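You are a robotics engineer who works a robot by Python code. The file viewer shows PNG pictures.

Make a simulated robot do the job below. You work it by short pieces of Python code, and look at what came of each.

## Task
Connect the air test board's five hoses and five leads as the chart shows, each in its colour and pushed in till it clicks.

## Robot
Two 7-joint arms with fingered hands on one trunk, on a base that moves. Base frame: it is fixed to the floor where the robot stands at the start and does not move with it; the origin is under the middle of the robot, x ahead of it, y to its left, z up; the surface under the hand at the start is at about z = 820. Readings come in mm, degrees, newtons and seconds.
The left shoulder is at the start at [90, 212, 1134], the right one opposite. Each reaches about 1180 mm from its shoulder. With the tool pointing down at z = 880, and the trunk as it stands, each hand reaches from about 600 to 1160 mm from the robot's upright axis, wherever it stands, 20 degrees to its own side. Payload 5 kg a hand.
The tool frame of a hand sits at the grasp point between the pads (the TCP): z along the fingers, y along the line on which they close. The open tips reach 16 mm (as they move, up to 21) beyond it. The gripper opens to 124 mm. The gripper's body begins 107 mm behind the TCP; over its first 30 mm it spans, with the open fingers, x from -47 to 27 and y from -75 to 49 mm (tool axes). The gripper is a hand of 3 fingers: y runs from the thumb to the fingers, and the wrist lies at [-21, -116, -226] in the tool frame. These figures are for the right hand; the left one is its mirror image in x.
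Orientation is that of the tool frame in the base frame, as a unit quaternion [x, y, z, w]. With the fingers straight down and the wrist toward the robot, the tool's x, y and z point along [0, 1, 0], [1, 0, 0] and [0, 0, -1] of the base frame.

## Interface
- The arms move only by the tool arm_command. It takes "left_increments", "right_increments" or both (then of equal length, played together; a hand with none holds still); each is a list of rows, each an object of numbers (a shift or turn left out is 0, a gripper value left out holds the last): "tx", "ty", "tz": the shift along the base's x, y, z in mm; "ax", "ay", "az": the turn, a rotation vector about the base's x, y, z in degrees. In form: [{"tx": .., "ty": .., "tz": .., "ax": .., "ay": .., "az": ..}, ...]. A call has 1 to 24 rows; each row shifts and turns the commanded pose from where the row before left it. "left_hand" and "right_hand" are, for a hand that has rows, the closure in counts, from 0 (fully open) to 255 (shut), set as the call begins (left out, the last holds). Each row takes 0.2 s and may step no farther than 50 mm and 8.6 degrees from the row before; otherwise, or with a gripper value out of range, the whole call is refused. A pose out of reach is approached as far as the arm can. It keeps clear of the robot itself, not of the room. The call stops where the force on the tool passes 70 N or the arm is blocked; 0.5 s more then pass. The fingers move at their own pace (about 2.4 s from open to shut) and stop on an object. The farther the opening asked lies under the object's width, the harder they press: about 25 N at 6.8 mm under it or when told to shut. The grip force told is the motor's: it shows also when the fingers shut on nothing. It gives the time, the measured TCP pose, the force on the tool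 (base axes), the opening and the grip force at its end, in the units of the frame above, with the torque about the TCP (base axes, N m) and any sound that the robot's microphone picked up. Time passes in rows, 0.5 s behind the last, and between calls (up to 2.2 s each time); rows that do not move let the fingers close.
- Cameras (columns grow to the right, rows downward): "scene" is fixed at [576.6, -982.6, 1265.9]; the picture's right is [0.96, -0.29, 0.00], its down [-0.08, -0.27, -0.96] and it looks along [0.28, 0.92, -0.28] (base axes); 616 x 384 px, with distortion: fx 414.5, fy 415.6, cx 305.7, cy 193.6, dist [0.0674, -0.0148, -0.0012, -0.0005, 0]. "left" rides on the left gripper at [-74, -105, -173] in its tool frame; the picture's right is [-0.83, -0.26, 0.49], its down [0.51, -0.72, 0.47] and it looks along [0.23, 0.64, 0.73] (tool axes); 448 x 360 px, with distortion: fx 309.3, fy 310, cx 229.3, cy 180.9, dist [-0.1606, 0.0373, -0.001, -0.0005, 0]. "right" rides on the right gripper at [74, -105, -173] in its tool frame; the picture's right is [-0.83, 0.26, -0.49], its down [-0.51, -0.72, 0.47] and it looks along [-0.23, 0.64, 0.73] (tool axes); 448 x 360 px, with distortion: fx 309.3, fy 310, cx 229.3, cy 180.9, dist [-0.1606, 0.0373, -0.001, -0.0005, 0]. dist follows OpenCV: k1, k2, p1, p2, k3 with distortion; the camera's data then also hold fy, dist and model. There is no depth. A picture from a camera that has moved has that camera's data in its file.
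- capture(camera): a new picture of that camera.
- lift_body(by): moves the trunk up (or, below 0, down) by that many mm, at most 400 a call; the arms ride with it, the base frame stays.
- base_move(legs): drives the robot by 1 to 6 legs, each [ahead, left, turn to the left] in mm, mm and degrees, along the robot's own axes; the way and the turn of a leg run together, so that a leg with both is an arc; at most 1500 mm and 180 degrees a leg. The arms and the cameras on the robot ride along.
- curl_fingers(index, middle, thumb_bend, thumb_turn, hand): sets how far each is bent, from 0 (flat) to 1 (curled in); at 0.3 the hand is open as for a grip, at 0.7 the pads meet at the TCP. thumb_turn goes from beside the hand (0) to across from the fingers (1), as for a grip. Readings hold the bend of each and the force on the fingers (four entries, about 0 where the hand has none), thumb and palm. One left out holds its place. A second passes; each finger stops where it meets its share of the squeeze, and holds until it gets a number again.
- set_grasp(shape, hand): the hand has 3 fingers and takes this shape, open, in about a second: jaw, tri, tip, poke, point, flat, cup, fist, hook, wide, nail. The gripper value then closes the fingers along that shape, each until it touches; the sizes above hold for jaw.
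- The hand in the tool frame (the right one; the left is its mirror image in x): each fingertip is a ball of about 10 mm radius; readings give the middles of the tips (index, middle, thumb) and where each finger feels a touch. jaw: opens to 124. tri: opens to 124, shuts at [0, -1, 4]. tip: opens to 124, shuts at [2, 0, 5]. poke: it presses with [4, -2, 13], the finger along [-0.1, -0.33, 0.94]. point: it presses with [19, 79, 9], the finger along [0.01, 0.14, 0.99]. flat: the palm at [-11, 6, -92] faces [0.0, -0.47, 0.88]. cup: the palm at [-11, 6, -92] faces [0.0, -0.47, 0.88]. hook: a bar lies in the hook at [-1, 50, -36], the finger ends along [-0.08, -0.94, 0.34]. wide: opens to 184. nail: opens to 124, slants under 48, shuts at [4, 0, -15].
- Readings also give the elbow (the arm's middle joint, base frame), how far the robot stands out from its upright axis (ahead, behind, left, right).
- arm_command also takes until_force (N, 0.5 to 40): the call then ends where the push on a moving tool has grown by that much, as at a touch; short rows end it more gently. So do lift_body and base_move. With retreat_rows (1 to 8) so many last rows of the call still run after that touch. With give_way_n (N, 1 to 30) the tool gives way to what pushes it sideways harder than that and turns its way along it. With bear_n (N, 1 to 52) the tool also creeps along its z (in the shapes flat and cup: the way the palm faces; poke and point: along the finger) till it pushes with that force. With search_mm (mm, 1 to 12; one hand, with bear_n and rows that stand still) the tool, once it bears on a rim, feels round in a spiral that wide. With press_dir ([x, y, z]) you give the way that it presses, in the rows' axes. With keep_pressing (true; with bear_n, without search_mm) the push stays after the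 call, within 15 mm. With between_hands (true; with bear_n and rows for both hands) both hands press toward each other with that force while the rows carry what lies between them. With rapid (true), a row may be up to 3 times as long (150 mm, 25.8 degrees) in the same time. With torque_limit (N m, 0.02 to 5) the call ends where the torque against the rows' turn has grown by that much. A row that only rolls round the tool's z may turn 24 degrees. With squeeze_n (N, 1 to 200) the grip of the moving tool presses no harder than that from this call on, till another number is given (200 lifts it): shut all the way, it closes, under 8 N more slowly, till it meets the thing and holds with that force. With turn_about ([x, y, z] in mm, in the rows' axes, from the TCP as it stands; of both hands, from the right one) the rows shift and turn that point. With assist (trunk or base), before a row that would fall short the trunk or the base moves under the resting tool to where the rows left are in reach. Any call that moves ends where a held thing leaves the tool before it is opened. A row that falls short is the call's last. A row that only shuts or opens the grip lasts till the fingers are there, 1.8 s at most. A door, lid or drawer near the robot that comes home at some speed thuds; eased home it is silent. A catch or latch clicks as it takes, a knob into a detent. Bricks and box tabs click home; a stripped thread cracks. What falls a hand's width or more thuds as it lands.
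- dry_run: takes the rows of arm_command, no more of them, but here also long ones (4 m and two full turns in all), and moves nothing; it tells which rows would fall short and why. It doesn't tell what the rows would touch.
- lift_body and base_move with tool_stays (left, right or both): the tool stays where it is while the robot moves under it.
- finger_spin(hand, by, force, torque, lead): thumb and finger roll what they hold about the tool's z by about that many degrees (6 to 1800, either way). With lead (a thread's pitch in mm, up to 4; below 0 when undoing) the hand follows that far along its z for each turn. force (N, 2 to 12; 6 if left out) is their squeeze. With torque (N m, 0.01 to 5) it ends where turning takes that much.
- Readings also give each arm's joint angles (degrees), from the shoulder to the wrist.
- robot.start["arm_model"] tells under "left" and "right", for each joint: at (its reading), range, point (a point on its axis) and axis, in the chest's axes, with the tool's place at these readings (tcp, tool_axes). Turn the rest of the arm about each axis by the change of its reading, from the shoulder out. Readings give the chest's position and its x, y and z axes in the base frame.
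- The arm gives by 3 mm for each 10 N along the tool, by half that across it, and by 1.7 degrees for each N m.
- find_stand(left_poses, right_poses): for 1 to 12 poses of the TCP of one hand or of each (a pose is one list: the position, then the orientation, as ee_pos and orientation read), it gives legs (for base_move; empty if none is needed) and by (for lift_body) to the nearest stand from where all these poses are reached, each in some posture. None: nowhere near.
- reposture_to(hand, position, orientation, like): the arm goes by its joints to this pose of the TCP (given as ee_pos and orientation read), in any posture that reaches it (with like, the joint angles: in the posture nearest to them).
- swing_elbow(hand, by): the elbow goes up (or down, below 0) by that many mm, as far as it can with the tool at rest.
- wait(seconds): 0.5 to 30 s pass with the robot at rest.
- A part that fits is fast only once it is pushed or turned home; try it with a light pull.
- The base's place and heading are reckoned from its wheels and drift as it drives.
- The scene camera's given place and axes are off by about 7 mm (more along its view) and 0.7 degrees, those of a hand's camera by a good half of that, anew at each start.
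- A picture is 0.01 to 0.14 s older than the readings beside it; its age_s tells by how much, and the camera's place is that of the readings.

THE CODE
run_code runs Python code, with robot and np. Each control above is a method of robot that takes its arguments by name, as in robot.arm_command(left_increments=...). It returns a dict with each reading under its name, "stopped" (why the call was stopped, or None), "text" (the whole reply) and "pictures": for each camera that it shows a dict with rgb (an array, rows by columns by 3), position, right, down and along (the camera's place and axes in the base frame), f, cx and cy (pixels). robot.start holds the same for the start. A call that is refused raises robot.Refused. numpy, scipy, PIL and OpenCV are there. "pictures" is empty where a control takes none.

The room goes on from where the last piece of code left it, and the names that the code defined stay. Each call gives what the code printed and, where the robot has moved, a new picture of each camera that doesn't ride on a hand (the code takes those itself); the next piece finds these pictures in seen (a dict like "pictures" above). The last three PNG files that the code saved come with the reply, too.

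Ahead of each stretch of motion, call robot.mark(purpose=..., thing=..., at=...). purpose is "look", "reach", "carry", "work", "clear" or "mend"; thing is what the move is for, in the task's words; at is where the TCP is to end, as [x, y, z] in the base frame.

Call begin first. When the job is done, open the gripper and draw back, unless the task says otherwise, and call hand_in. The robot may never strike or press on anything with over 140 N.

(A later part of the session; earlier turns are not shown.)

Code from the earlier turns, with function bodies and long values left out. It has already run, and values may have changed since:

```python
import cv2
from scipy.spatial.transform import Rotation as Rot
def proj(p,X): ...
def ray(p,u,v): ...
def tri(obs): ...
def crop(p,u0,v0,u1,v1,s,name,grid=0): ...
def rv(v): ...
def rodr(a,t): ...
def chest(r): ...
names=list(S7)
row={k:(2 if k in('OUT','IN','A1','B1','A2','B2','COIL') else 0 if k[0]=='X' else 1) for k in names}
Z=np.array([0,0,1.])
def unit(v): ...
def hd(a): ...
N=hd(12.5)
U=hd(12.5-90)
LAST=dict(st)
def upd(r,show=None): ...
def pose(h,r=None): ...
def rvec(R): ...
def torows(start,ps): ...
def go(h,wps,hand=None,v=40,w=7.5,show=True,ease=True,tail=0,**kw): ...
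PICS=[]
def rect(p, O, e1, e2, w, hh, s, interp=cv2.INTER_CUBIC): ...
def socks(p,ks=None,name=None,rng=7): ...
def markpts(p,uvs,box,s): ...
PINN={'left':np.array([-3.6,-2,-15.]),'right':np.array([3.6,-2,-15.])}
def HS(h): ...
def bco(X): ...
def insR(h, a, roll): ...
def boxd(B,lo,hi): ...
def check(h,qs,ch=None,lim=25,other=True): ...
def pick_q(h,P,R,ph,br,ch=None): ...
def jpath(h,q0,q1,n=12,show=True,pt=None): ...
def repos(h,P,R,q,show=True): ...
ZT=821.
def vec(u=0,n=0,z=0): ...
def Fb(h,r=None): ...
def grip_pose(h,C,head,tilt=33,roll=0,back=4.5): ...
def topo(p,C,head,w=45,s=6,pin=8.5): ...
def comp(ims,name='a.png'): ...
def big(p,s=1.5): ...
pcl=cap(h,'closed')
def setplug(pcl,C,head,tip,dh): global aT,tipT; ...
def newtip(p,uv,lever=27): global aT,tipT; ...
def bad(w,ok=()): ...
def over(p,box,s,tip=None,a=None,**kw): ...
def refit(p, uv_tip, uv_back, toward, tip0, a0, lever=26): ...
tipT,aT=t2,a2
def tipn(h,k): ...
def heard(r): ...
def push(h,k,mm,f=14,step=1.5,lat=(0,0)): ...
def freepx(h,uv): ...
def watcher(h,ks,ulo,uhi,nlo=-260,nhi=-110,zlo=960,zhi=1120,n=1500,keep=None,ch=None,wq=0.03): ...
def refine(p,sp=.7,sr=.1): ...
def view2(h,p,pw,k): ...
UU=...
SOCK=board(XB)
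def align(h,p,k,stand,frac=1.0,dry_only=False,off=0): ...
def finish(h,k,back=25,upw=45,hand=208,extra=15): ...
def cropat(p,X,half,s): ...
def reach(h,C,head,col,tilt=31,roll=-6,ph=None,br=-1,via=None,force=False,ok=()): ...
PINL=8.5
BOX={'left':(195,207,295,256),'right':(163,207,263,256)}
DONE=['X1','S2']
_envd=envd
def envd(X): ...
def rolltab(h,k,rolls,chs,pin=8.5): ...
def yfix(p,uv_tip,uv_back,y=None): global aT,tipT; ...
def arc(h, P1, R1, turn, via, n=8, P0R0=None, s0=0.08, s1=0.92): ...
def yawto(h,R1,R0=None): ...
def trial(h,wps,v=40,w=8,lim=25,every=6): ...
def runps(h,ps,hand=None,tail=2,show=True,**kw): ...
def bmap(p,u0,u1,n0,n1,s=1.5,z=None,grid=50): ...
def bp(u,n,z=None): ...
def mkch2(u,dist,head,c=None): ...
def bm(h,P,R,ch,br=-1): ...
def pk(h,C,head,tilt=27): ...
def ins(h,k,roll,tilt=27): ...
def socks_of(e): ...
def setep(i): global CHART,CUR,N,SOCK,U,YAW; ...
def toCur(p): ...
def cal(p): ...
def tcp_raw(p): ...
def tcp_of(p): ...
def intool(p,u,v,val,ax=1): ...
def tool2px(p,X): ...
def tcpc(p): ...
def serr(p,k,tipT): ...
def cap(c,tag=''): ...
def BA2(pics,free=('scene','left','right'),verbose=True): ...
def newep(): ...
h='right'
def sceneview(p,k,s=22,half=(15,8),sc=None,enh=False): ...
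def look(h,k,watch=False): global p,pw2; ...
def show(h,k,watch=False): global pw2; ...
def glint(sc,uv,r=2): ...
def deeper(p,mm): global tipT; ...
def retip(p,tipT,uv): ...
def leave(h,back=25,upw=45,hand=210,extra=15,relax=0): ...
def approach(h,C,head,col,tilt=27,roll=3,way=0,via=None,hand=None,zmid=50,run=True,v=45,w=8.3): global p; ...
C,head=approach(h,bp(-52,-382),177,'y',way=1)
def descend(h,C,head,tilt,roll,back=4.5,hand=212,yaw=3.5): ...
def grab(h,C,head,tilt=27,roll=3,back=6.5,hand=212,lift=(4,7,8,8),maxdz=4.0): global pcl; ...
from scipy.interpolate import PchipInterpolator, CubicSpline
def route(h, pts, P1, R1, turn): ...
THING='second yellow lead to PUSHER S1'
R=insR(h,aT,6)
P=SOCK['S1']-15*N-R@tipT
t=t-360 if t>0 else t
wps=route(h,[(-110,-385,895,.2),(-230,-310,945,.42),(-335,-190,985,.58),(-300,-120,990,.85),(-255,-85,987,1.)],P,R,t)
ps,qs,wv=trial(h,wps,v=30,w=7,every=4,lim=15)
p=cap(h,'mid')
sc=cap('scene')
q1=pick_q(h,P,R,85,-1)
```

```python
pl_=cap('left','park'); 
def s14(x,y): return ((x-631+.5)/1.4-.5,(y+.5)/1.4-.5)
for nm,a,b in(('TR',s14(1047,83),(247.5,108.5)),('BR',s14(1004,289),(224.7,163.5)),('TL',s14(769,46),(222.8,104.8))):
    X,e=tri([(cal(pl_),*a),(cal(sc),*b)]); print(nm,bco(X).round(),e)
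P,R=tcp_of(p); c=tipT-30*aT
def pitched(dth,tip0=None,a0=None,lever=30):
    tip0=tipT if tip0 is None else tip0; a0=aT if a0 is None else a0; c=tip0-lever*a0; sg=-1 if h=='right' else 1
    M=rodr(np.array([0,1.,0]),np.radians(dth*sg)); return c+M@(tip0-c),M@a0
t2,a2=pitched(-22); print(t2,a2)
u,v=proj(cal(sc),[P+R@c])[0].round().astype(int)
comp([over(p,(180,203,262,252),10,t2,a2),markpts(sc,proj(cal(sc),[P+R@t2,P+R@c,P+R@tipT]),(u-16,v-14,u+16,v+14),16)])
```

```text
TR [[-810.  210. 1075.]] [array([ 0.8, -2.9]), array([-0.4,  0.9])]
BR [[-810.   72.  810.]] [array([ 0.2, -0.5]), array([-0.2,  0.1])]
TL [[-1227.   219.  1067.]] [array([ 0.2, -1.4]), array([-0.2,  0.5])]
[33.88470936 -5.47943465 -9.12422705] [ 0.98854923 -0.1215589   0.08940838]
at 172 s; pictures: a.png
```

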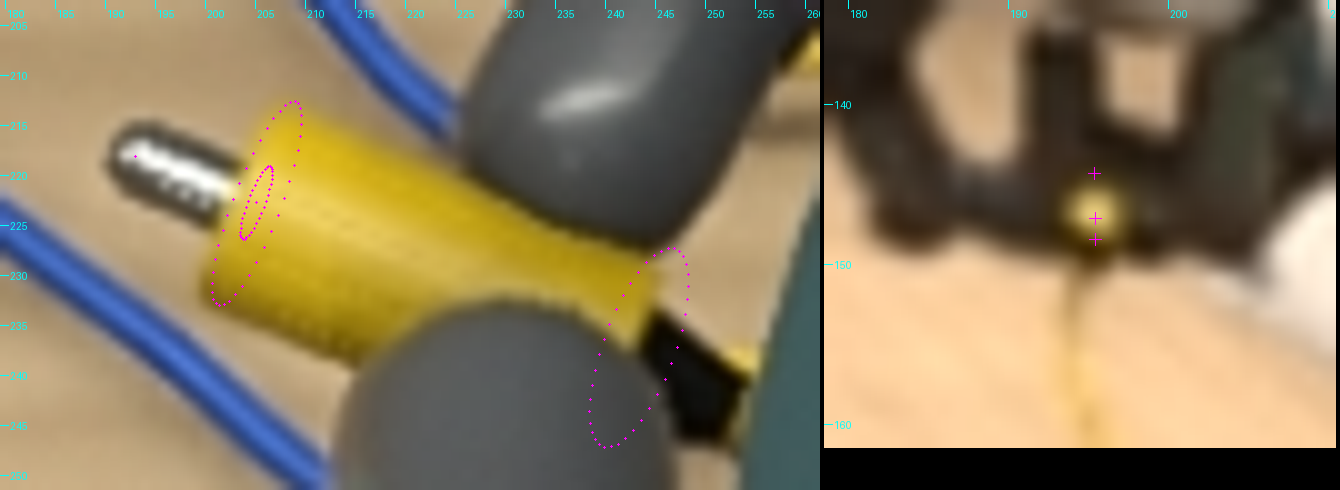

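```python
def envd(X):
    D=_envd(X); B=bco(X); D['chart2']=boxd(B,[-1240,60,ZT],[-800,260,1085]); D['bench2']=boxd(B,[-1800,-440,ZT],[-700,0,ZT+60])
    for k in DONE:
        s=bco(SOCK[k])[0]; n=np.clip(B[:,1],-30,0); D['p'+k]=np.linalg.norm(B-np.c_[np.full(len(B),s[0]),n,np.full(len(B),s[2])],axis=1)-7
        cab=np.array([[s[0],-30-t,s[2]-0.008*t*t] for t in np.arange(0,51,5)]); D['c'+k]=np.linalg.norm(B[:,None]-cab[None],axis=2).min(1)-3
    return D
W=watcher('left',['S1','OUT','PF','X3'],-720,-560,nlo=-170,nhi=-80,zlo=950,zhi=1030,keep=lambda B:B[:,0].max()<-450,n=3000,wq=.02)
for w in W[:3]: print(check('left',jpath('left',LAST['left_joint angles'],w[3]),lim=40))
```

```text
12.7 P [768. 787. 942.] q [  92.   49. -109.   72.   33.   30.   67.] m 38 c 72 cam [[-606. -143. 1026.]] dist 478 hand umin -695.0
12.8 P [768. 787. 942.] q [ 75.  50. -79.  72.  -5.  27.  92.] m 68 c 72 cam [[-606. -143. 1026.]] dist 478 hand umin -695.0
12.9 P [793. 789. 976.] q [ 76.  50. -80.  72.  14.  31.  41.] m 67 c 62 cam [[-609. -135.  982.]] dist 478 hand umin -690.0
13.0 P [785. 795. 942.] q [  90.   46. -107.   62.   30.   38.   81.] m 40 c 73 cam [[-621. -112. 1027.]] dist 485 hand umin -709.0
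pinch path [[467, 1077, 1164], [510, 1069, 1152], [551, 1057, 1137], [588, 1043, 1122], [623, 1025, 1105], [654, 1004, 1086], [681, 980, 1067], [704, 954, 1048], [724, 925, 1028], [739, 894, 1009], [750, 862, 989], [757, 829, 971], [760, 795, 953]]
{}
pinch path [[467, 1077, 1164], [517, 1077, 1167], [564, 1072, 1167], [607, 1061, 1164], [645, 1044, 1158], [679, 1024, 1147], [707, 998, 1132], [730, 970, 1112], [748, 938, 1088], [760, 904, 1060], [766, 868, 1027], [766, 832, 991], [760, 795, 953]]
{}
pinch path [[467, 1077, 1164], [514, 1073, 1164], [559, 1064, 1161], [600, 1051, 1156], [637, 1035, 1148], [671, 1015, 1137], [701, 991, 1123], [726, 964, 1106], [747, 935, 1086], [763, 903, 1064], [774, 868, 1039], [779, 832, 1012], [780, 795, 983]]
{}
at 172 s; pictures: none, as the robot has not moved
```

```python
w=W[2]; robot.mark(purpose='look',thing='yellow lead pin and PUSHER S1',at=list(map(float,w[1])))
r=repos('left',w[1],w[2],w[3],show=False); print(r['stopped'],r['right_grip_force'],r['right_opening'])
pw2=cap('left','w'); print(list(socks(pw2,[k for k in names if k not in DONE],rng=6))); refine(pw2,2,.2); print(pw2['dd'].round(2))
p=cap(h,'mid2'); t2,a2=refit(p,(190,217.5),(242,239),4,tipT,aT,lever=30); print(t2.round(1),a2.round(3))
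P,R=tcp_of(p); u,v=proj(cal(pw2),[P+R@(t2-20*a2)])[0]; print(u,v)
comp([big(pw2,1.2),over(p,(180,203,262,252),8,t2,a2)])
```

```text
None 10.5 6.3
['OUT', 'IN', 'COIL', 'PR', 'S1', 'S4', 'X4', 'X5']
[-0.65 -0.22  0.47 -0.    0.04 -0.01]
[34.3 -1.8 -1.9] [0.955 0.036 0.293]
-10000.0 -10000.0
at 176 s; pictures: scene, a.png
```

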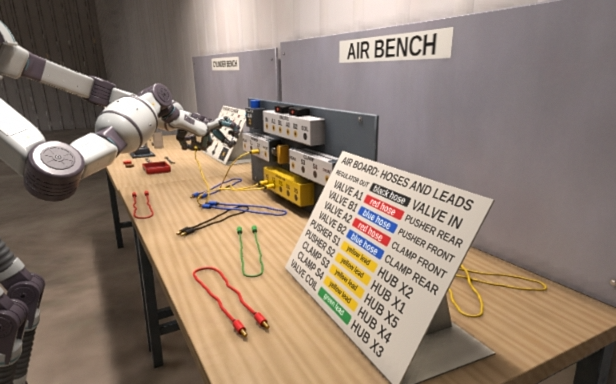

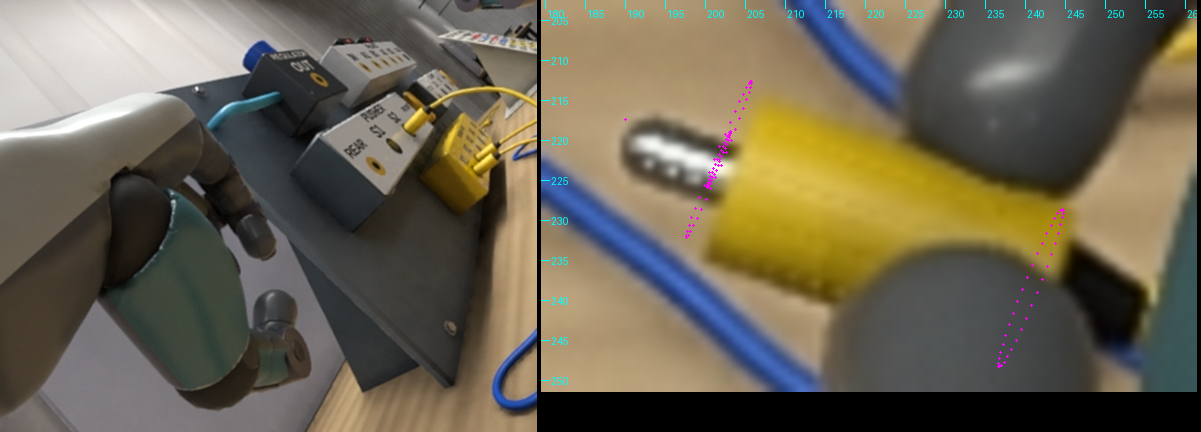

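```python
tipT,aT=refit(p,(189.7,220.3),(243,238.7),2,tipT,aT,lever=30); print(tipT.round(1),aT.round(3))
R=insR(h,aT,8); P=SOCK['S1']-18*N-R@tipT; q1=pick_q(h,P,R,85,-1); w=check(h,jpath(h,LAST[h+'_joint angles'],q1),lim=20); print(q1.round(),w)
if not bad(w,ok=[('board','cam')]):
    robot.mark(purpose='carry',thing=THING,at=list(map(float,P+27*N)))
    r=repos(h,P,R,q1); look(h,'S1',watch=True)
```

```text
[33.4 -2.8 -0.2] [0.937 0.003 0.351]
pinch path [[612, 615, 988], [620, 625, 980], [628, 633, 973], [637, 638, 967], [647, 641, 961], [658, 641, 957], [671, 638, 954], [684, 632, 953], [699, 623, 954], [715, 611, 957], [731, 596, 963], [749, 579, 973], [766, 560, 986]]
[ 93.  15. -89.  76.  46. -96. 146.] {('cS2', 'iPIP'): (16, 12), ('pS2', 'iPIP'): (19, 12)}
t 178.7 stop None P [767.5, 561.6, 970.3] F [0.4, 0.0, -0.4] M [0.0, -0.02, 0.0] open 4.8 grip 11.5
   q [90.7, 15.2, -85.4, 76.2, 42.8, -97.6, 144.4] elb [406.8, 253.7, 1217.1] tips [[6.5, 12.1, -14.4], [-13.3, -1.8, -73.6], [5.0, -16.4, -16.0]] ff [12.3, 0.1, 0.1, 0.1, 10.9, 0.0]
socks ['OUT', 'PR', 'S1'] [ 0.9 -1.5 -0.5 -0.  -0.   0. ]
err u,n,z [  0.7 -18.5   0. ] axis [-0.  1.  0.] tip px [[189.7 220.3]]
at 179 s; pictures: scene, a.png
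```

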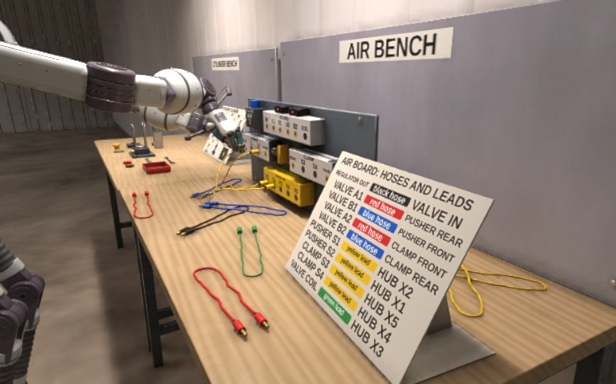

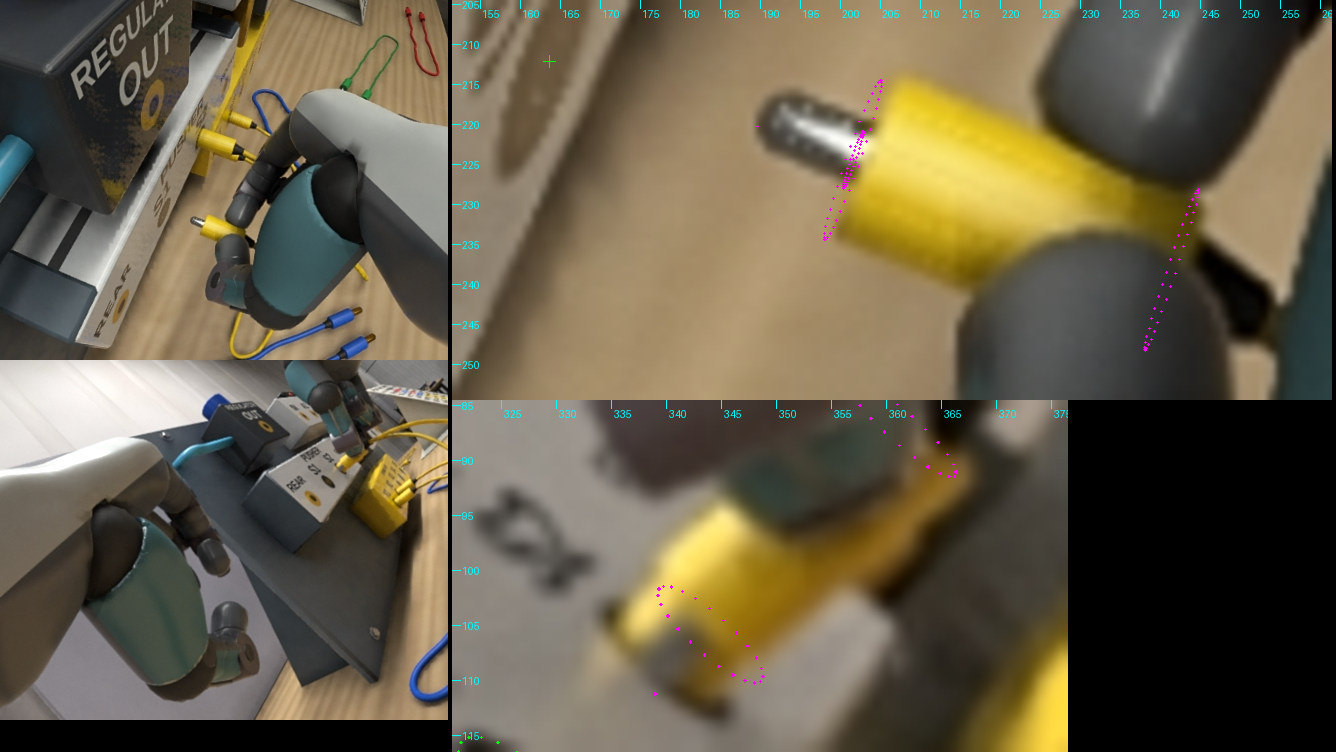

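```python
def sideview(pw,p,k,s=11,n0=-62,n1=8,hh=17,gam=1.0,others=True):
    P,R=tcpc(p); T=P+R@tipT; a=R@aT; u=((T-(PINL+5)*a-SOCK[k])@U); O=SOCK[k]+u*U+(n0+n1)/2*N; pc=cal(pw)
    im=rect(pc,O,N,Z,(n1-n0)/2,hh,s); im=np.ascontiguousarray((255*(im/255.)**gam).astype(np.uint8))
    def px(X):
        d=X-pc['position']; Y=pc['position']+d*((O-pc['position'])@U)/(d@U); return int(((Y-SOCK[k])@N-n0)*s),int((hh-(Y-SOCK[k])[2])*s)
    e1=unit(np.cross(a,Z)); e2=np.cross(a,e1); th=np.linspace(0,2*np.pi,20); ring=lambda c,r,e1=e1,e2=e2: c+r*(np.cos(th)[:,None]*e1+np.sin(th)[:,None]*e2)
    L=[(ring(T-PINL*a,7),(255,0,255)),(ring(T-(PINL+28)*a,7),(255,0,255)),([T],(255,0,255)),(ring(SOCK[k],10.3,U,Z),(0,255,0)),([SOCK[k]],(0,255,0))]
    if others: L+=[(ring(SOCK[j]-t*N,7,U,Z),(0,160,255)) for j in DONE if row[j]==row[k] and abs(UU[j]-UU[k])<80 for t in(0,28)]
    for pts,col in L:
        for X in pts: cv2.circle(im,px(X),2,col,-1)
    for n in range(int(np.ceil(n0/10))*10,n1,10): cv2.putText(im,str(n),(int((n-n0)*s)-12,12),0,.4,(0,255,255),1); cv2.line(im,(int((n-n0)*s),14),(int((n-n0)*s),20),(0,255,255),1)
    for z in range(-15,16,5): cv2.putText(im,str(z),(10,int((hh-z)*s)+4),0,.4,(0,255,255),1); cv2.line(im,(0,int((hh-z)*s)),(8,int((hh-z)*s)),(0,255,255),1)
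    return im
comp([sideview(pw2,p,'S1',s=13),sideview(PICS[-1] if PICS[-1]['cam']=='scene' else cap('scene'),p,'S1',s=6,gam=.7)])
```

```text
at 179 s; pictures: a.png
```

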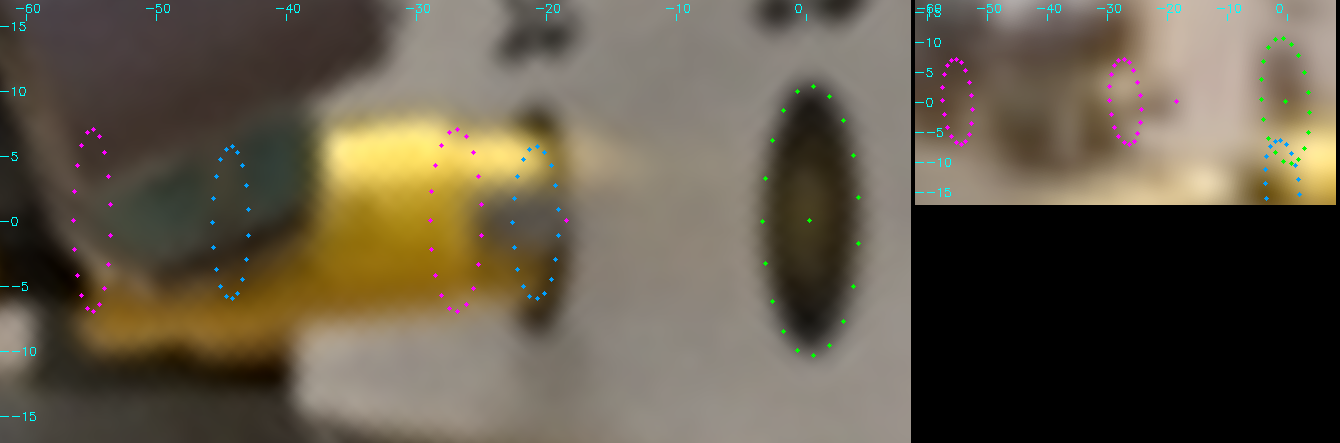

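```python
def two(p,tip,back,pw,k,f,b):
    # f,b: (n,z) of two axis points read off the side view
    global tipT,aT
    P,R=tcpc(p); u=((P+R@(tipT-(PINL+5)*aT)-SOCK[k])@U); c1=cal(p); c2=cal(pw)
    F,B=[SOCK[k]+u*U+x[0]*N+x[1]*Z-c2['position'] for x in(f,b)]
    n1=unit(np.cross(ray(c1,*tip),ray(c1,*back))); n2=unit(np.cross(F,B)); a=unit(np.cross(n1,n2)); a*=np.sign(a@N); d=ray(c1,*tip)
    T=c1['position']+d*((c2['position']-c1['position'])@n2)/(d@n2); tipT=R.T@(T-P); aT=R.T@a
    print('tipT',tipT.round(1),'aT',aT.round(3),'axis',(a@np.c_[U,N,Z]).round(3),'err',serr(p,k,tipT).round(1))
two(p,(189.6,218.6),(242.3,240),pw2,'S1',(-22,.4),(-55,-3))
def touch(h,p,k,gain=1.0,f=5,depth=None,frac=0.8):
    e=serr(p,k,tipT); depth=depth or PINL; P,R=tcp_of(p); a=tcpc(p)[1]@aT; ax=np.cross(a,N); w=unit(ax)*np.arcsin(np.linalg.norm(ax))*frac
    robot.mark(purpose='work',thing=THING,at=list(map(float,P+(PINL-e[1])*N)))
    n1=-e[1]-3.; m=max(2,int(np.ceil(max(n1/5,np.degrees(np.linalg.norm(w))/3)))); T0=P+R@tipT; D=-gain*e[0]*U+n1*N-gain*e[2]*Z
    ps=[(T0+D*t-rv(w*t)@R@tipT,rv(w*t)@R) for t in np.arange(1,m+1)/m]
    rows=torows((P,R),ps)+[vec(0,1.5,0)]*int((3+depth)/1.5+.5)
    r=upd(robot.arm_command(**{h+'_increments':rows[:24]},until_force=f)); print('touch',r['stopped'] and r['stopped'][:20],tipn(h,k),Fb(h),'grip',r[h+'_grip_force'],heard(r)); return r
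def show(h,k,watch=False,n0=-55):
    global pw2
    o='right' if h=='left' else 'left'; wd=100 if PINL<10 else 120
    box=(198,205,198+wd,255) if h=='left' else (262-wd,205,262,255)
    a=over(p,box,7,rp=2.5 if PINL<10 else 3.5); u,v=proj(cal(p),[SOCK[k]])[0]; cv2.drawMarker(a,(int((u-box[0]+.5)*7),int((v-box[1]+.5)*7)),(0,255,0),cv2.MARKER_CROSS,12,1)
    n0=min(n0,int(serr(p,k,tipT)[1]-PINL-34))
    if watch:
        dd=pw2['dd'] if pw2['cam']==o and np.allclose(pw2['pose'][0],pose(o)[0],atol=3) else None; pw2=cap(o,'w')
        so=socks(pw2,[n for n in names if n not in DONE and n!=k],rng=4); refine(pw2,1.5,.15); b=sideview(pw2,p,k,s=10,n0=n0)
    else: b=sideview(cap('scene'),p,k,s=8,n0=n0,gam=.7)
    W_=max(a.shape[1],b.shape[1]); comp([big(p,1),np.vstack([np.pad(x,((0,0),(0,W_-x.shape[1]),(0,0))) for x in(a,b)])])
    P,R=tcp_of(p); print('err u,n,z',serr(p,k,tipT).round(1),'axis',((R@aT)@np.c_[U,N,Z]).round(2),'tip px',tool2px(p,tipT).round(1))
r=touch(h,p,'S1'); p=cap(h,'touch'); show(h,'S1',True)
```

```text
tipT [34.1 -2.  -0.9] aT [0.968 0.003 0.252] axis [0.012 0.995 0.102] err [  1.6 -18.1   0.8]
touch stopped in row 11 (r [-0.9  5.1  1.7] [-0.7  2.  -0.1] grip 23.9 []
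err u,n,z [-0.6  5.1  1.5] axis [0.   1.   0.02] tip px [[189.6 218.6]]
at 181 s; pictures: scene, a.png
```

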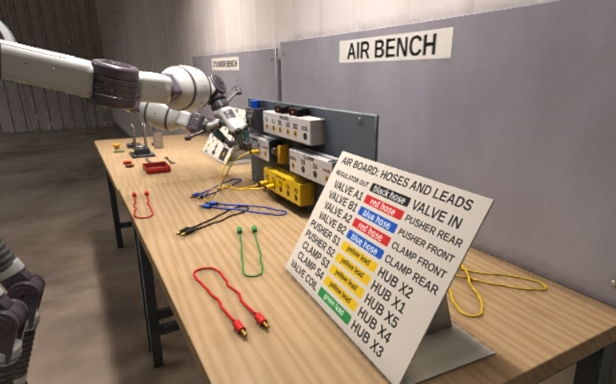

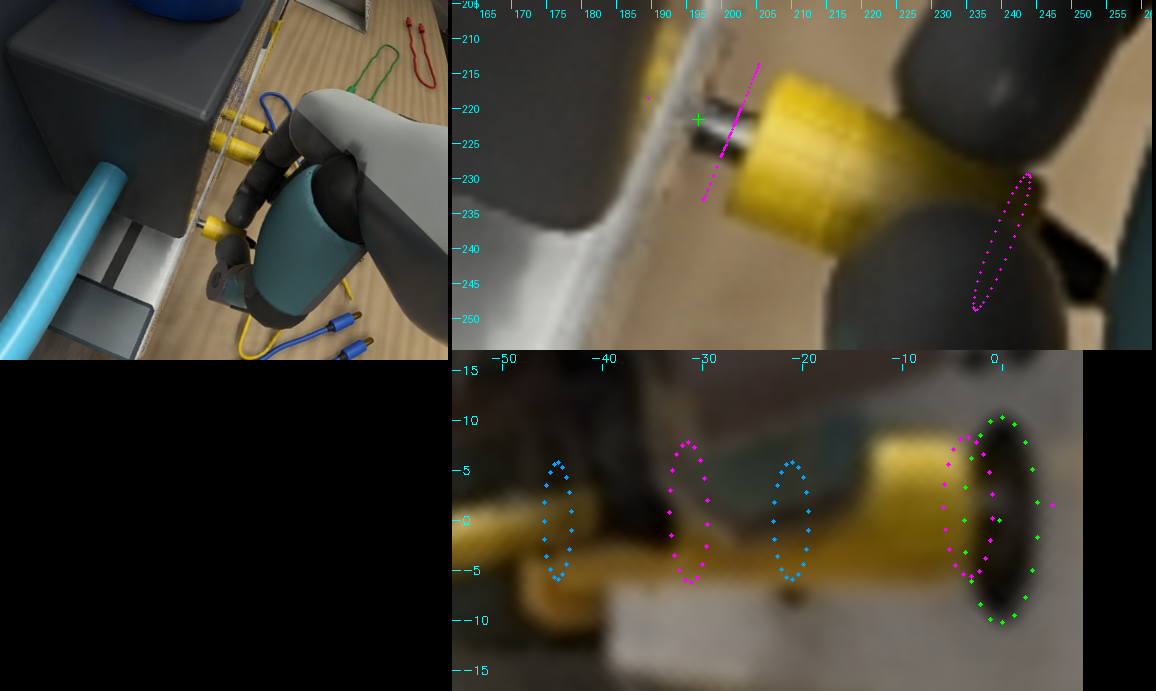

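```python
import inspect
h='right'
print(tipn(h,'S1'),Fb(h),LAST[h+'_grip_force'])
robot.mark(purpose='work',thing=THING,at=list(map(float,pose(h)[0]+6*N)))
r=push(h,'S1',10,f=16,lat=(0,-1))
p=cap(h,'S1 push'); show(h,'S1',True)
```

```text
[-0.9  5.1  1.7] [-0.7  2.  -0.1] 23.9
push None [-0.3 12.9  0.9] [-0.2 -7.7  1.1] grip 25.0 ['heard: snap']
err u,n,z [-0.8 12.2  0.3] axis [0.   1.   0.02] tip px [[189.6 218.6]]
at 183 s; pictures: scene, a.png
```

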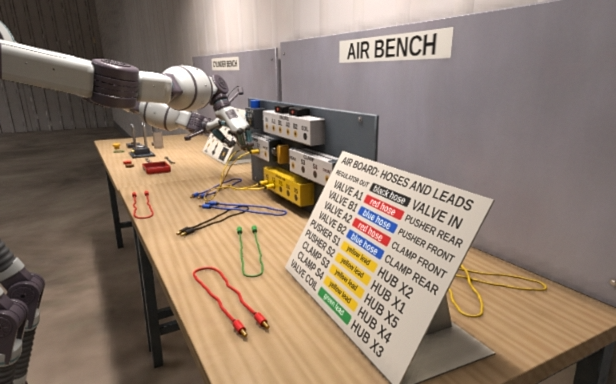

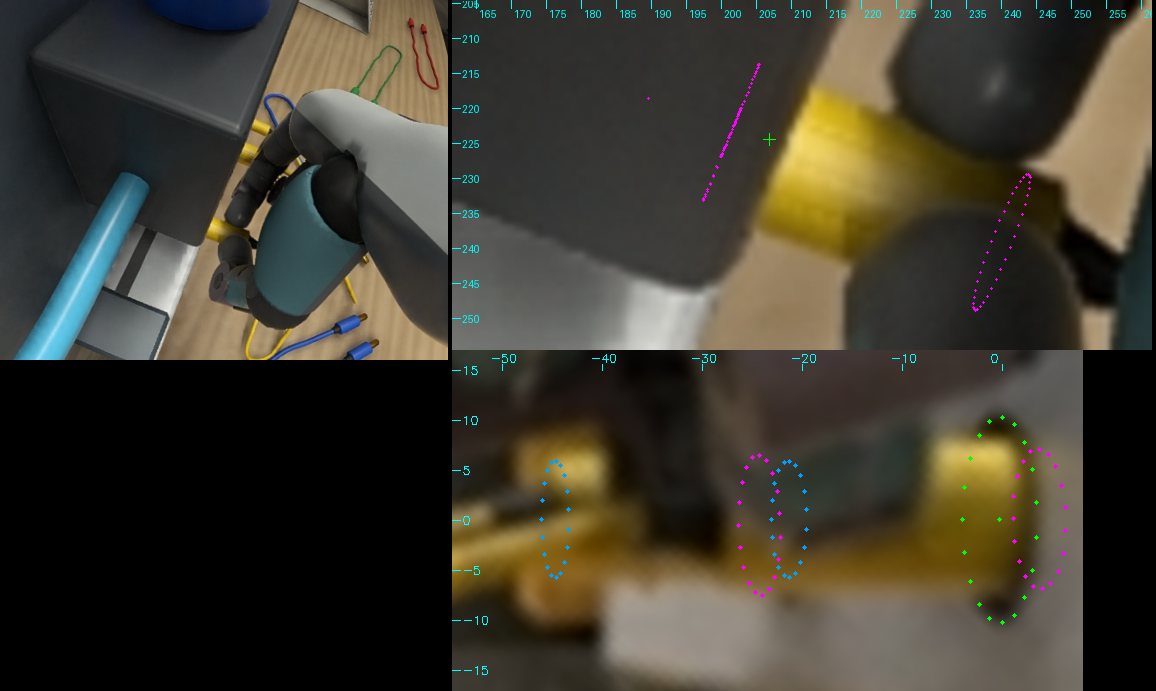

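```python
ok=finish(h,'S1',back=40,upw=35,extra=5); print(ok)
if ok: DONE.append('S1')
p=cap('right','after S1'); pw=cap('left','after S1')
comp([big(p,1.4),big(pw,1.4)])
print(pose('right')[0], bco(pose('right')[0]))
```

```text
pull [ 0.4 -4.5 -0.1] [-1.5  9.7 -1.4] []
pull test unclear
False
[793.  568.6 971.4] [[-250.7818136   -22.86340379  971.4       ]]
at 185 s; pictures: scene, a.png
```

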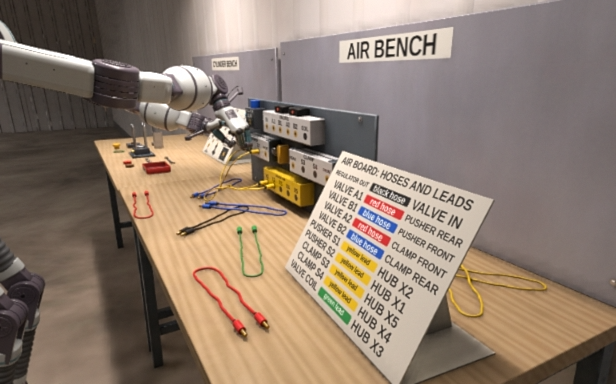

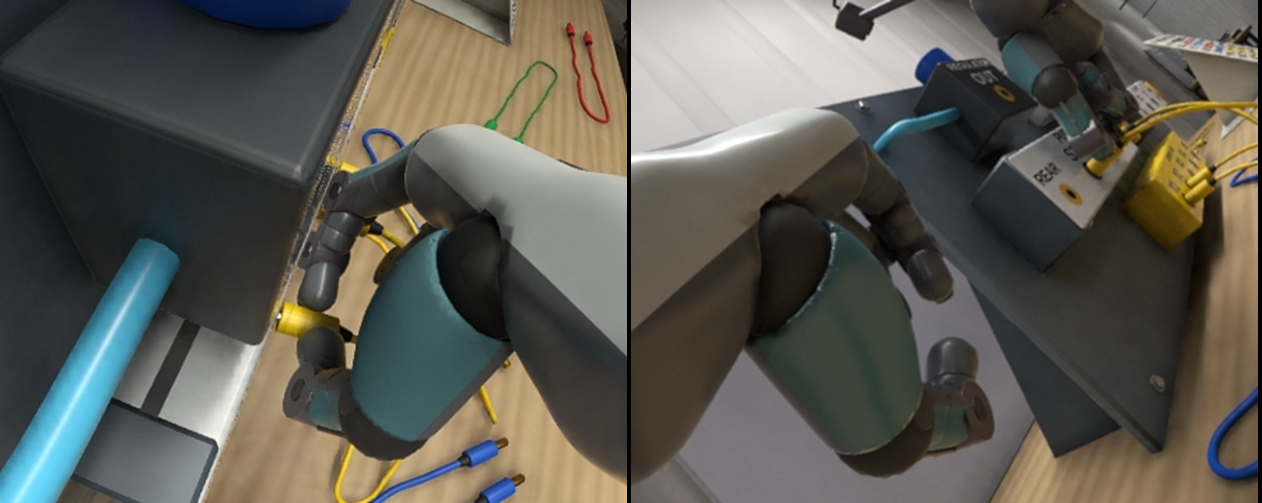

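```python
show(h,'S1',True)
print(LAST[h+'_finger forces'], LAST[h+'_grip_force'], LAST[h+'_opening'], LAST[h+'_force'], LAST[h+'_torque'] if h+'_torque' in LAST else None)
print([k for k in LAST if k.startswith('right')])
```

```text
err u,n,z [ 4.1  6.2 -2.6] axis [0.02 1.   0.02] tip px [[189.6 218.6]]
[20.7, 0.1, 0.0, 0.1, 18.6, 0.0] 25.0 4.6 [-4.3, -1.4, -0.1] None
['right_ee_pos', 'right_orientation', 'right_force', 'right_moment', 'right_opening', 'right_grip_force', 'right_shape', 'right_bend', 'right_finger forces', 'right_fingertips', 'right_joint angles', 'right_elbow', 'right_mean force', "right joints allow a turn about the tool's z of", 'right_touch']
at 185 s; pictures: a.png
```

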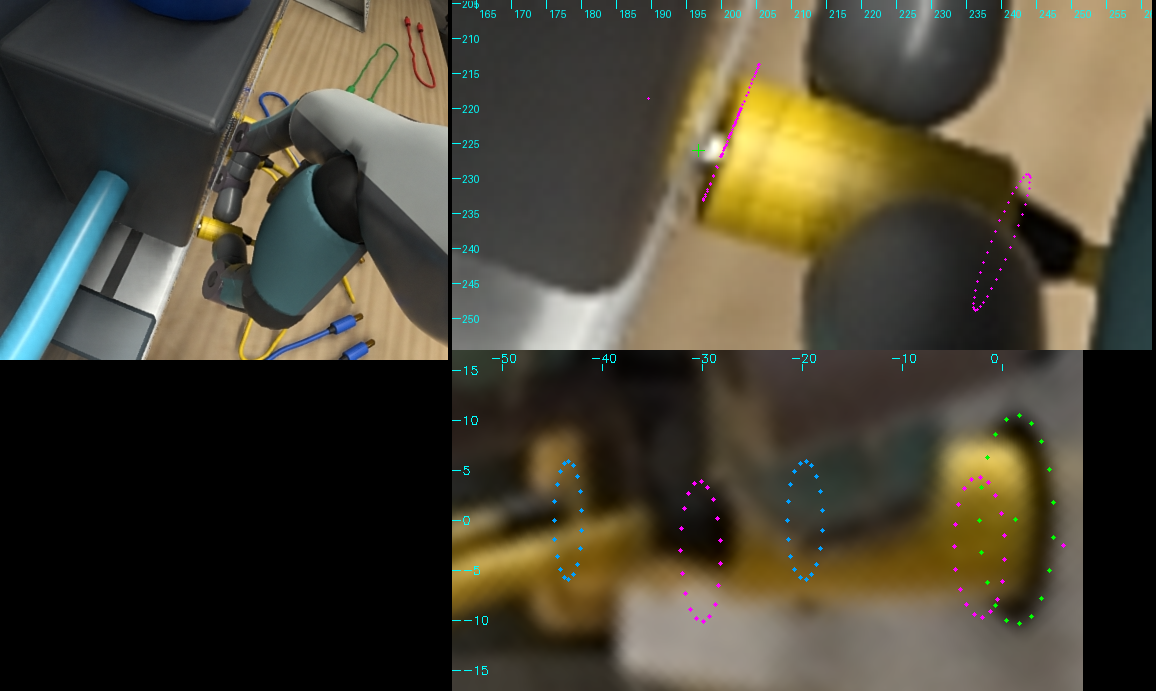

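```python
r=robot.capture(camera='right'); print(r['text'][:1500]); print(tcp_of(p)[0],pose(h)[0], rvec(tcp_of(p)[1]@pose(h)[1].T), LAST[h+'_joint angles'], LAST['right_moment'], LAST['right_touch'])
```

```text
taken
[790.77932618 562.75927245 970.27547028] [793.  568.6 971.4] [ 0.08971786  0.1410146  -0.79342936] [91.6, 10.8, -84.0, 66.3, 45.3, -97.4, 137.0] [-0.04, -0.08, 0.01] [[4.7, 5.8, -8.2], None, [3.5, -8.4, -9.3]]
at 185 s; pictures: none, as the robot has not moved
```

```python
ch0=chest(LAST)
r=upd(robot.wait(seconds=0.5),h); print(tipn(h,'S1'),Fb(h)); print(ch0[0],chest(LAST)[0]); print(r['text'][:1800])
```

```text
t 185.6 stop None P [792.6, 568.7, 971.7] F [0.0, 0.5, 0.9] M [-0.02, -0.02, 0.03] open 5.1 grip 17.6
   q [91.6, 10.9, -84.0, 66.4, 45.2, -97.3, 137.0] elb [413.8, 289.8, 1229.3] tips [[6.5, 12.1, -14.4], [-13.3, -2.1, -71.2], [5.2, -16.3, -15.9]] ff [14.8, 0.0, 0.0, 0.0, 16.3, 0.0]
[-1.7  9.3 -1. ] [-0.5  0.1  0.9]
[ -68.9  555.7 1344.3] [ -68.2  554.8 1343.7]
clock: 185.6
left_ee_pos: [792.6, 788.7, 975.7]
left_orientation: [0.859, 0.251, 0.263, 0.36]
left_force: [-0.4, -0.2, -0.2]
left_mean force: [-0.01, 0.14, 0.34]
left_moment: [0.0, 0.05, 0.05]
left_opening: 22.7
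left_grip_force: 0.0
left_shape: nail
left_bend: [0.72, 0.93, 0.5, 1.0]
left_finger forces: [0.0, 0.0, 0.1, 0.0, 0.0, 0.1]
left_fingertips: [[-4.6, 22.0, -14.6], [13.0, -4.8, -56.6], [-2.6, -22.3, -16.2]]
left_joint angles: [74.6, 50.1, -78.0, 72.6, 12.4, 30.6, 41.9]
left_elbow: [236.7, 1112.0, 1174.6]
right_ee_pos: [792.6, 568.7, 971.7]
right_orientation: [0.983, 0.104, 0.128, -0.084]
right_force: [0.0, 0.5, 0.9]
right_mean force: [-0.05, 1.27, 1.0]
right_moment: [-0.02, -0.02, 0.03]
right_opening: 5.1
right_grip_force: 17.6
right_shape: nail
right_bend: [0.74, 1.0, 0.5, 1.0]
right_finger forces: [14.8, 0.0, 0.0, 0.0, 16.3, 0.0]
right_fingertips: [[6.5, 12.1, -14.4], [-13.3, -2.1, -71.2], [5.2, -16.3, -15.9]]
right_touch: [[2.7, 4.6, -8.3], -, [2.0, -8.4, -8.5]]
right_joint angles: [91.6, 10.9, -84.0, 66.4, 45.2, -97.3, 137.0]
right_elbow: [413.8, 289.8, 1229.3]
trunk travel left (down, up): [-523.0, 41.0]
robot x, y, heading: [-87.1, 553.5, 0.1]
stands out: [899.0, 260.0, 639.0, 352.0]
chest position: [-68.2, 554.8, 1343.7]
chest axes: [[0.9626, 0.0026, -0.2708], [-0.0028, 1.0, -0.0003], [0.2708, 0.001, 0.9626]]
at 186 s; pictures: scene
```

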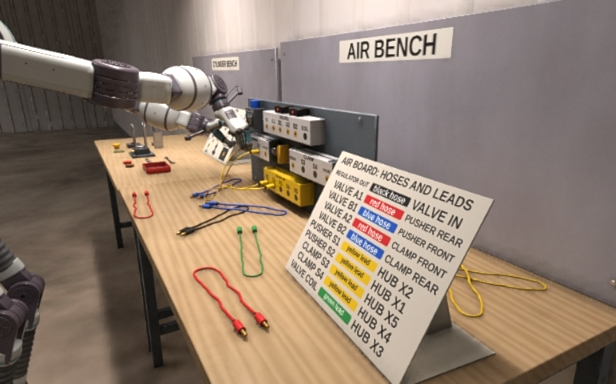

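```python
ok=finish(h,'S1',back=40,upw=35,extra=5); print(ok)
if ok: DONE.append('S1')
p=cap('right','after S1'); pw=cap('left','after S1')
comp([big(p,1.4),big(pw,1.4)])
print(pose('right')[0], bco(pose('right')[0]), tcp_of(p)[0])
```

```text
pull [-0.9  1.2 -0.4] [-1.3  8.7  0.2] []
t 189.6 stop None P [745.3, 553.2, 1011.1] F [0.4, 0.2, 0.7] M [-0.01, -0.02, -0.01] open 24.0 grip 0.1
   q [92.3, 16.5, -82.6, 79.2, 46.7, -103.8, 141.1] elb [408.1, 245.2, 1236.5] tips [[4.3, 21.6, -14.2], [-12.9, -4.4, -56.8], [3.0, -22.1, -16.5]] ff [0.0, 0.0, 0.0, 0.1, 0.0, 0.0]
    ["right joints allow a turn about the tool's z of: [40.0, -140.0]"]
True
[ 745.3  553.2 1011.1] [[-246.46002898  -72.80108673 1011.1       ]] [ 745.04843577  552.51402263 1009.78185503]
at 190 s; pictures: scene, a.png
```

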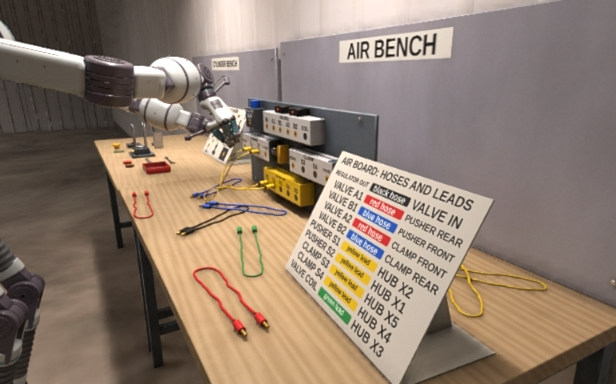

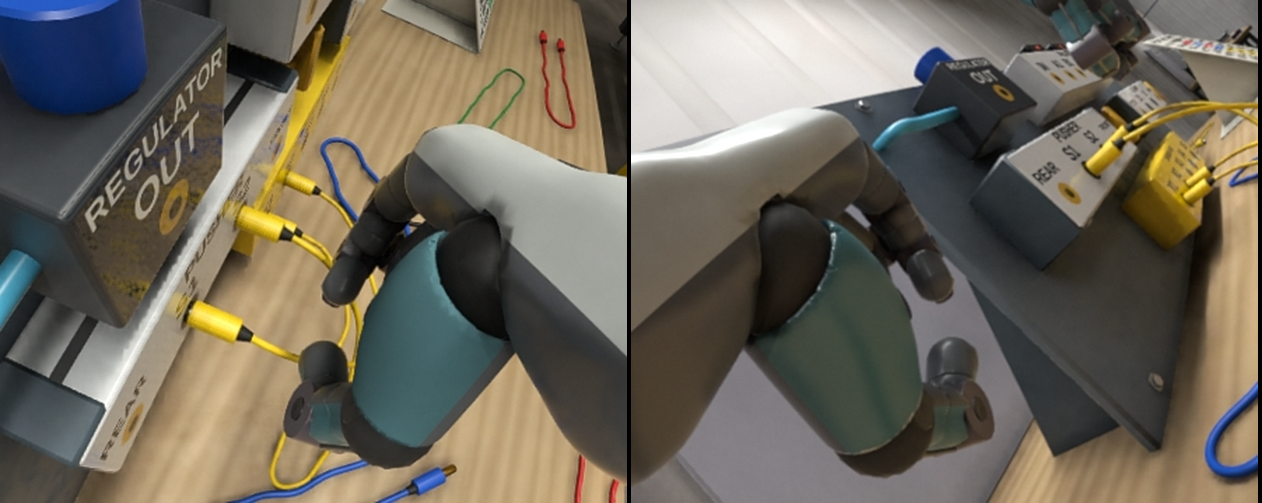

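```python
so=socks(p,['OUT','PR','PF'],rng=4); refine(p); print(so,p['dd'])
ims=[]
for k in ['S1','S2','X1']:
    O=SOCK[k]-15*N
    im=np.ascontiguousarray(rect(cal(p),O,N,U,30,18,10))
    for n in range(-40,11,10):
        cv2.line(im,(int((n+45)*10),0),(int((n+45)*10),15),(0,255,255),1); cv2.putText(im,str(n),(int((n+45)*10)-10,28),0,.4,(0,255,255),1)
    cv2.drawMarker(im,(450,180),(0,255,0),cv2.MARKER_CROSS,14,1)
    ims.append(im)
comp([np.vstack(ims),crop(p,100,130,240,260,6,'tmp.jpg',10)])
```

```text
{'OUT': array([124.29312503, 147.71497626]), 'PR': array([ 94.46799873, 302.62809289])} [-0.17501084 -1.13592979 -0.41062433 -0.01850211  0.02186714 -0.00916681]
at 190 s; pictures: a.png
```

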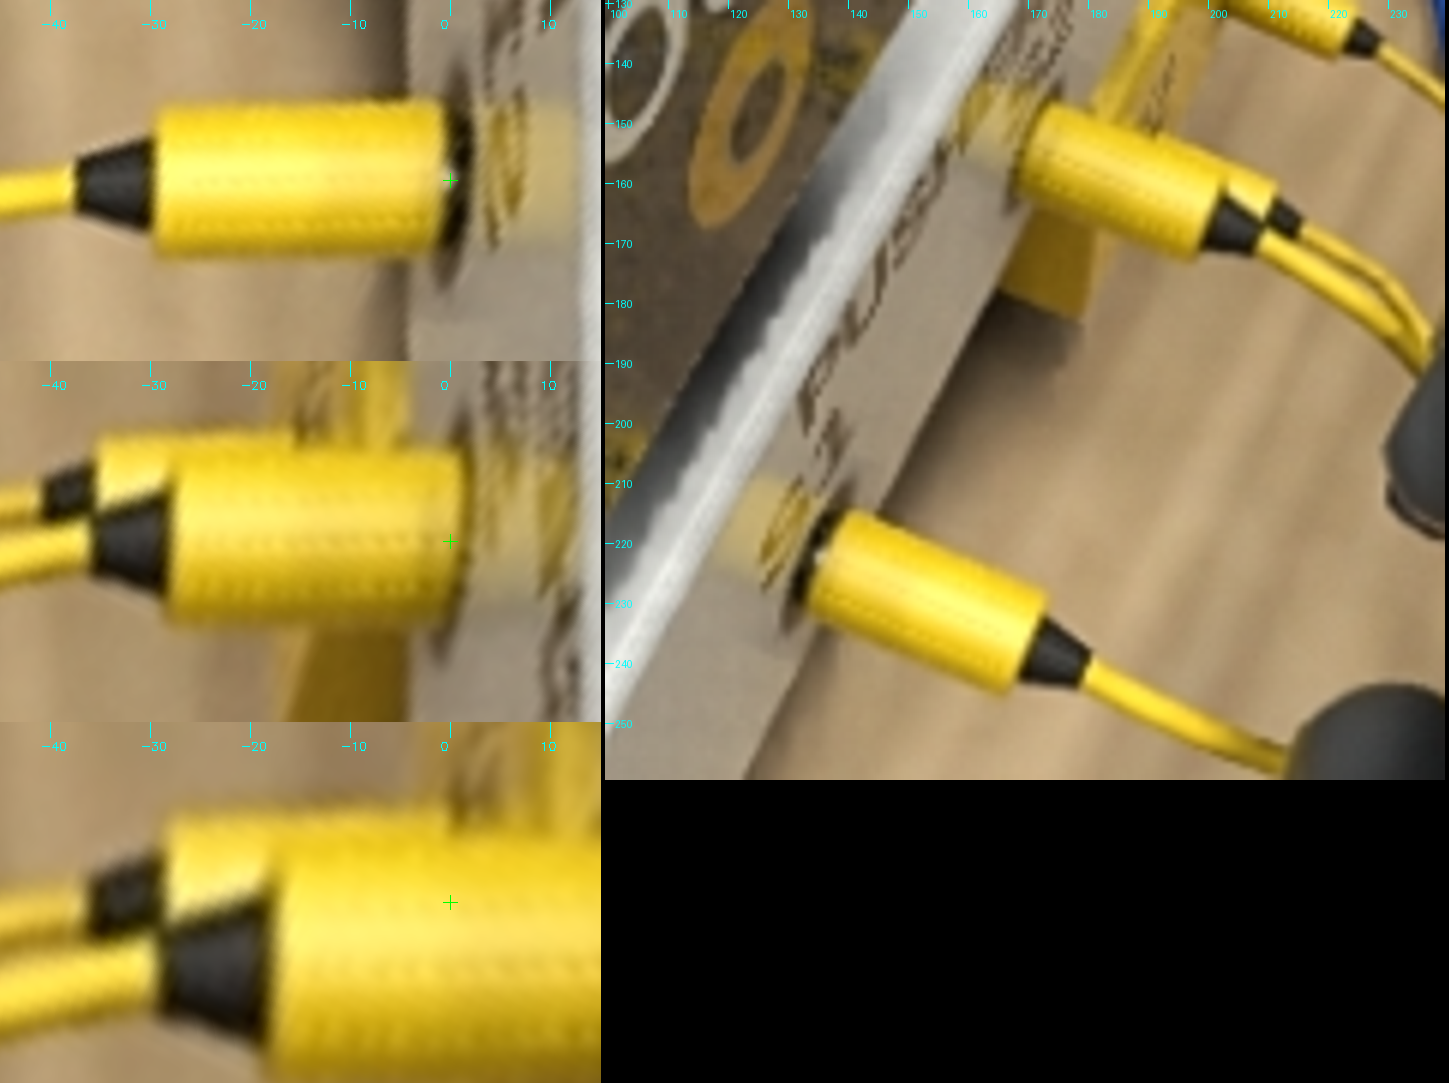

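```python
Rin=Rot.from_quat([0.983,0.104,0.128,-0.084]).as_matrix(); Pin=np.array([792.6,568.7,971.7])
print(PINN, ((Pin+Rin@PINN[h]-SOCK['S1'])@np.c_[U,N,Z]).round(1))
tips=np.array([[6.5,12.1,-14.4],[5.2,-16.3,-15.9]]); print(((Pin+tips@Rin.T-SOCK['S1'])@np.c_[U,N,Z]).round(1))
tch=np.array([[2.7,4.6,-8.3],[2.0,-8.4,-8.5]]); print(((Pin+tch@Rin.T-SOCK['S1'])@np.c_[U,N,Z]).round(1))
P,R=pose(h); print(rvec(R@Rin.T), ((P+np.array(LAST[h+'_fingertips'])@R.T-SOCK['S1'])@np.c_[U,N,Z]).round(1))
```

```text
{'left': array([ -3.6,  -2. , -15. ]), 'right': array([  3.6,  -2. , -15. ])} [ -0.8 -23.8   4.2]
[[ 13.2 -20.8   2.5]
 [-14.8 -22.6   7.5]]
[[  4.8 -22.9  -3.3]
 [ -8.1 -23.6  -1.5]]
[ 0.0119095  -0.11256771 -0.00961921] [[  27.   -72.4   39.8]
 [   6.4 -100.7   79.3]
 [ -16.   -74.5   47.7]]
at 190 s; pictures: none, as the robot has not moved
```

```python
Pb=Pin-22*N-3.5*Z+0.8*U
robot.mark(purpose='mend',thing=THING,at=list(map(float,Pb+8*N)))
r=go(h,[(Pb+14*Z-3*N,Rin),(Pb,Rin)],v=18,tail=1)
r=upd(robot.arm_command(**{h+'_increments':[{'tx':0.}]*3,h+'_hand':255},squeeze_n=12),h)
p=cap(h,'S1 boot'); comp([big(p,1.3),crop(p,160,190,280,270,7,'tmp.jpg',10)])
print(((pose(h)[0]+np.array(LAST[h+'_fingertips'])@pose(h)[1].T-SOCK['S1'])@np.c_[U,N,Z]).round(1))
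```

```text
t 190.9 stop None P [770.7, 560.5, 968.2] F [0.1, 0.5, -0.3] M [0.0, -0.01, 0.01] open 24.0 grip 0.0
   q [90.7, 13.3, -84.1, 71.8, 45.2, -99.0, 139.4] elb [409.4, 270.1, 1223.3] tips [[4.3, 21.6, -14.2], [-12.9, -4.4, -56.8], [3.0, -22.1, -16.5]] ff [0.0, 0.1, 0.0, 0.0, 0.0, 0.0]
    ["right joints allow a turn about the tool's z of: [60.0, -360.0]"]
t 193.0 stop None P [770.1, 562.1, 968.8] F [-0.1, -0.6, 1.1] M [0.01, 0.03, -0.02] open 0.0 grip 12.4
   q [90.6, 13.3, -84.1, 71.8, 45.1, -99.0, 139.5] elb [411.8, 268.6, 1219.6] tips [[7.6, 6.5, -14.3], [-12.8, -5.1, -61.4], [2.9, -10.0, -15.6]] ff [0.0, 0.0, 0.0, 0.1, 0.0, 0.0]
    ["right joints allow a turn about the tool's z of: [60.0, -360.0]"]
[[  9.  -43.2   0.5]
 [  3.2 -75.6  41.6]
 [ -7.3 -48.1   2.8]]
at 193 s; pictures: scene, a.png
```

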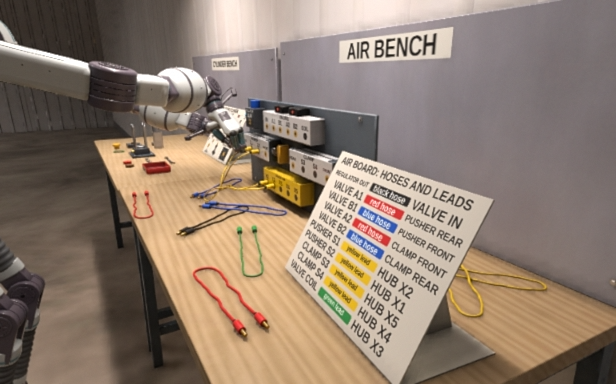

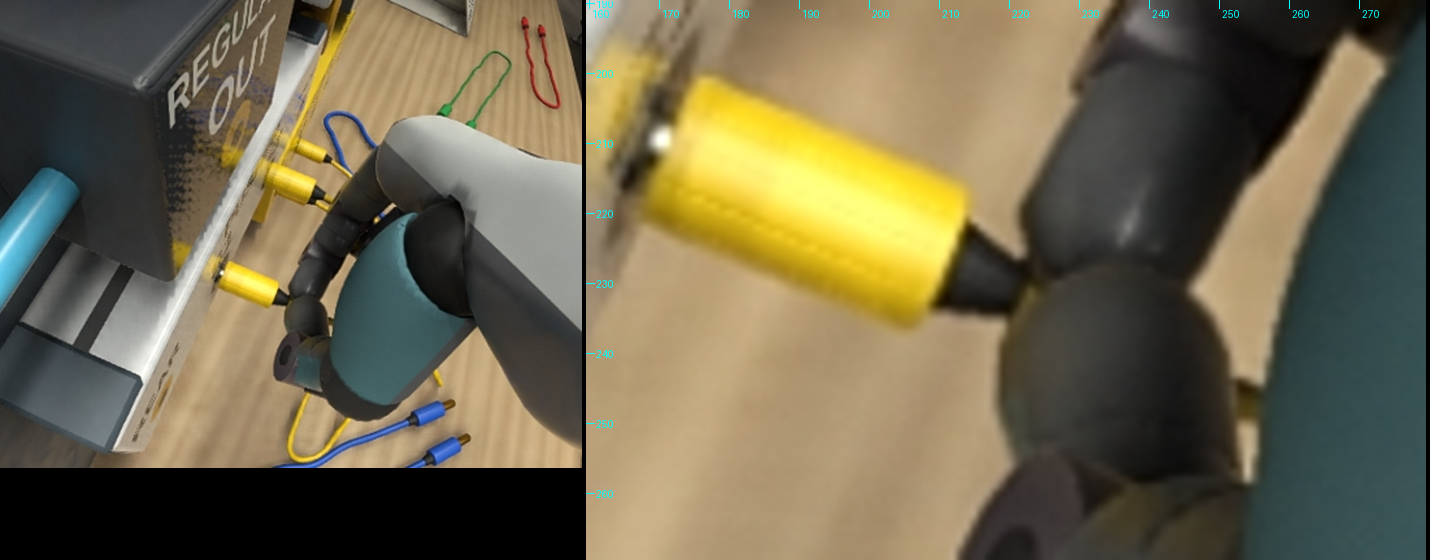

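```python
def pin_n(h,k): P,R=pose(h); return ((P+R@PINN[h]-SOCK[k])@np.c_[U,N,Z]).round(1)
r=upd(robot.arm_command(**{h+'_increments':[vec(0,2,-0.3)]*4+[vec(0,1.5,0)]*7+[{'tx':0.}]},until_force=15,squeeze_n=20)); print(r['stopped'],pin_n(h,'S1'),Fb(h),r[h+'_opening'],r[h+'_grip_force'],heard(r))
p=cap(h,'S1 boot'); pw=cap('left'); comp([crop(p,160,190,280,270,7,'tmp.jpg',10),crop(pw,305,80,385,140,7,'tmp.jpg',10)])
```

```text
stopped in row 6 (right hand): the force on the tool changed by as much as was asked; the commanded pose now lies on the row's line, as far along as the tool got [  1.  -44.7   1. ] [ 0.3 -3.9  0.6] 0.0 4.7 []
at 195 s; pictures: scene, a.png
```

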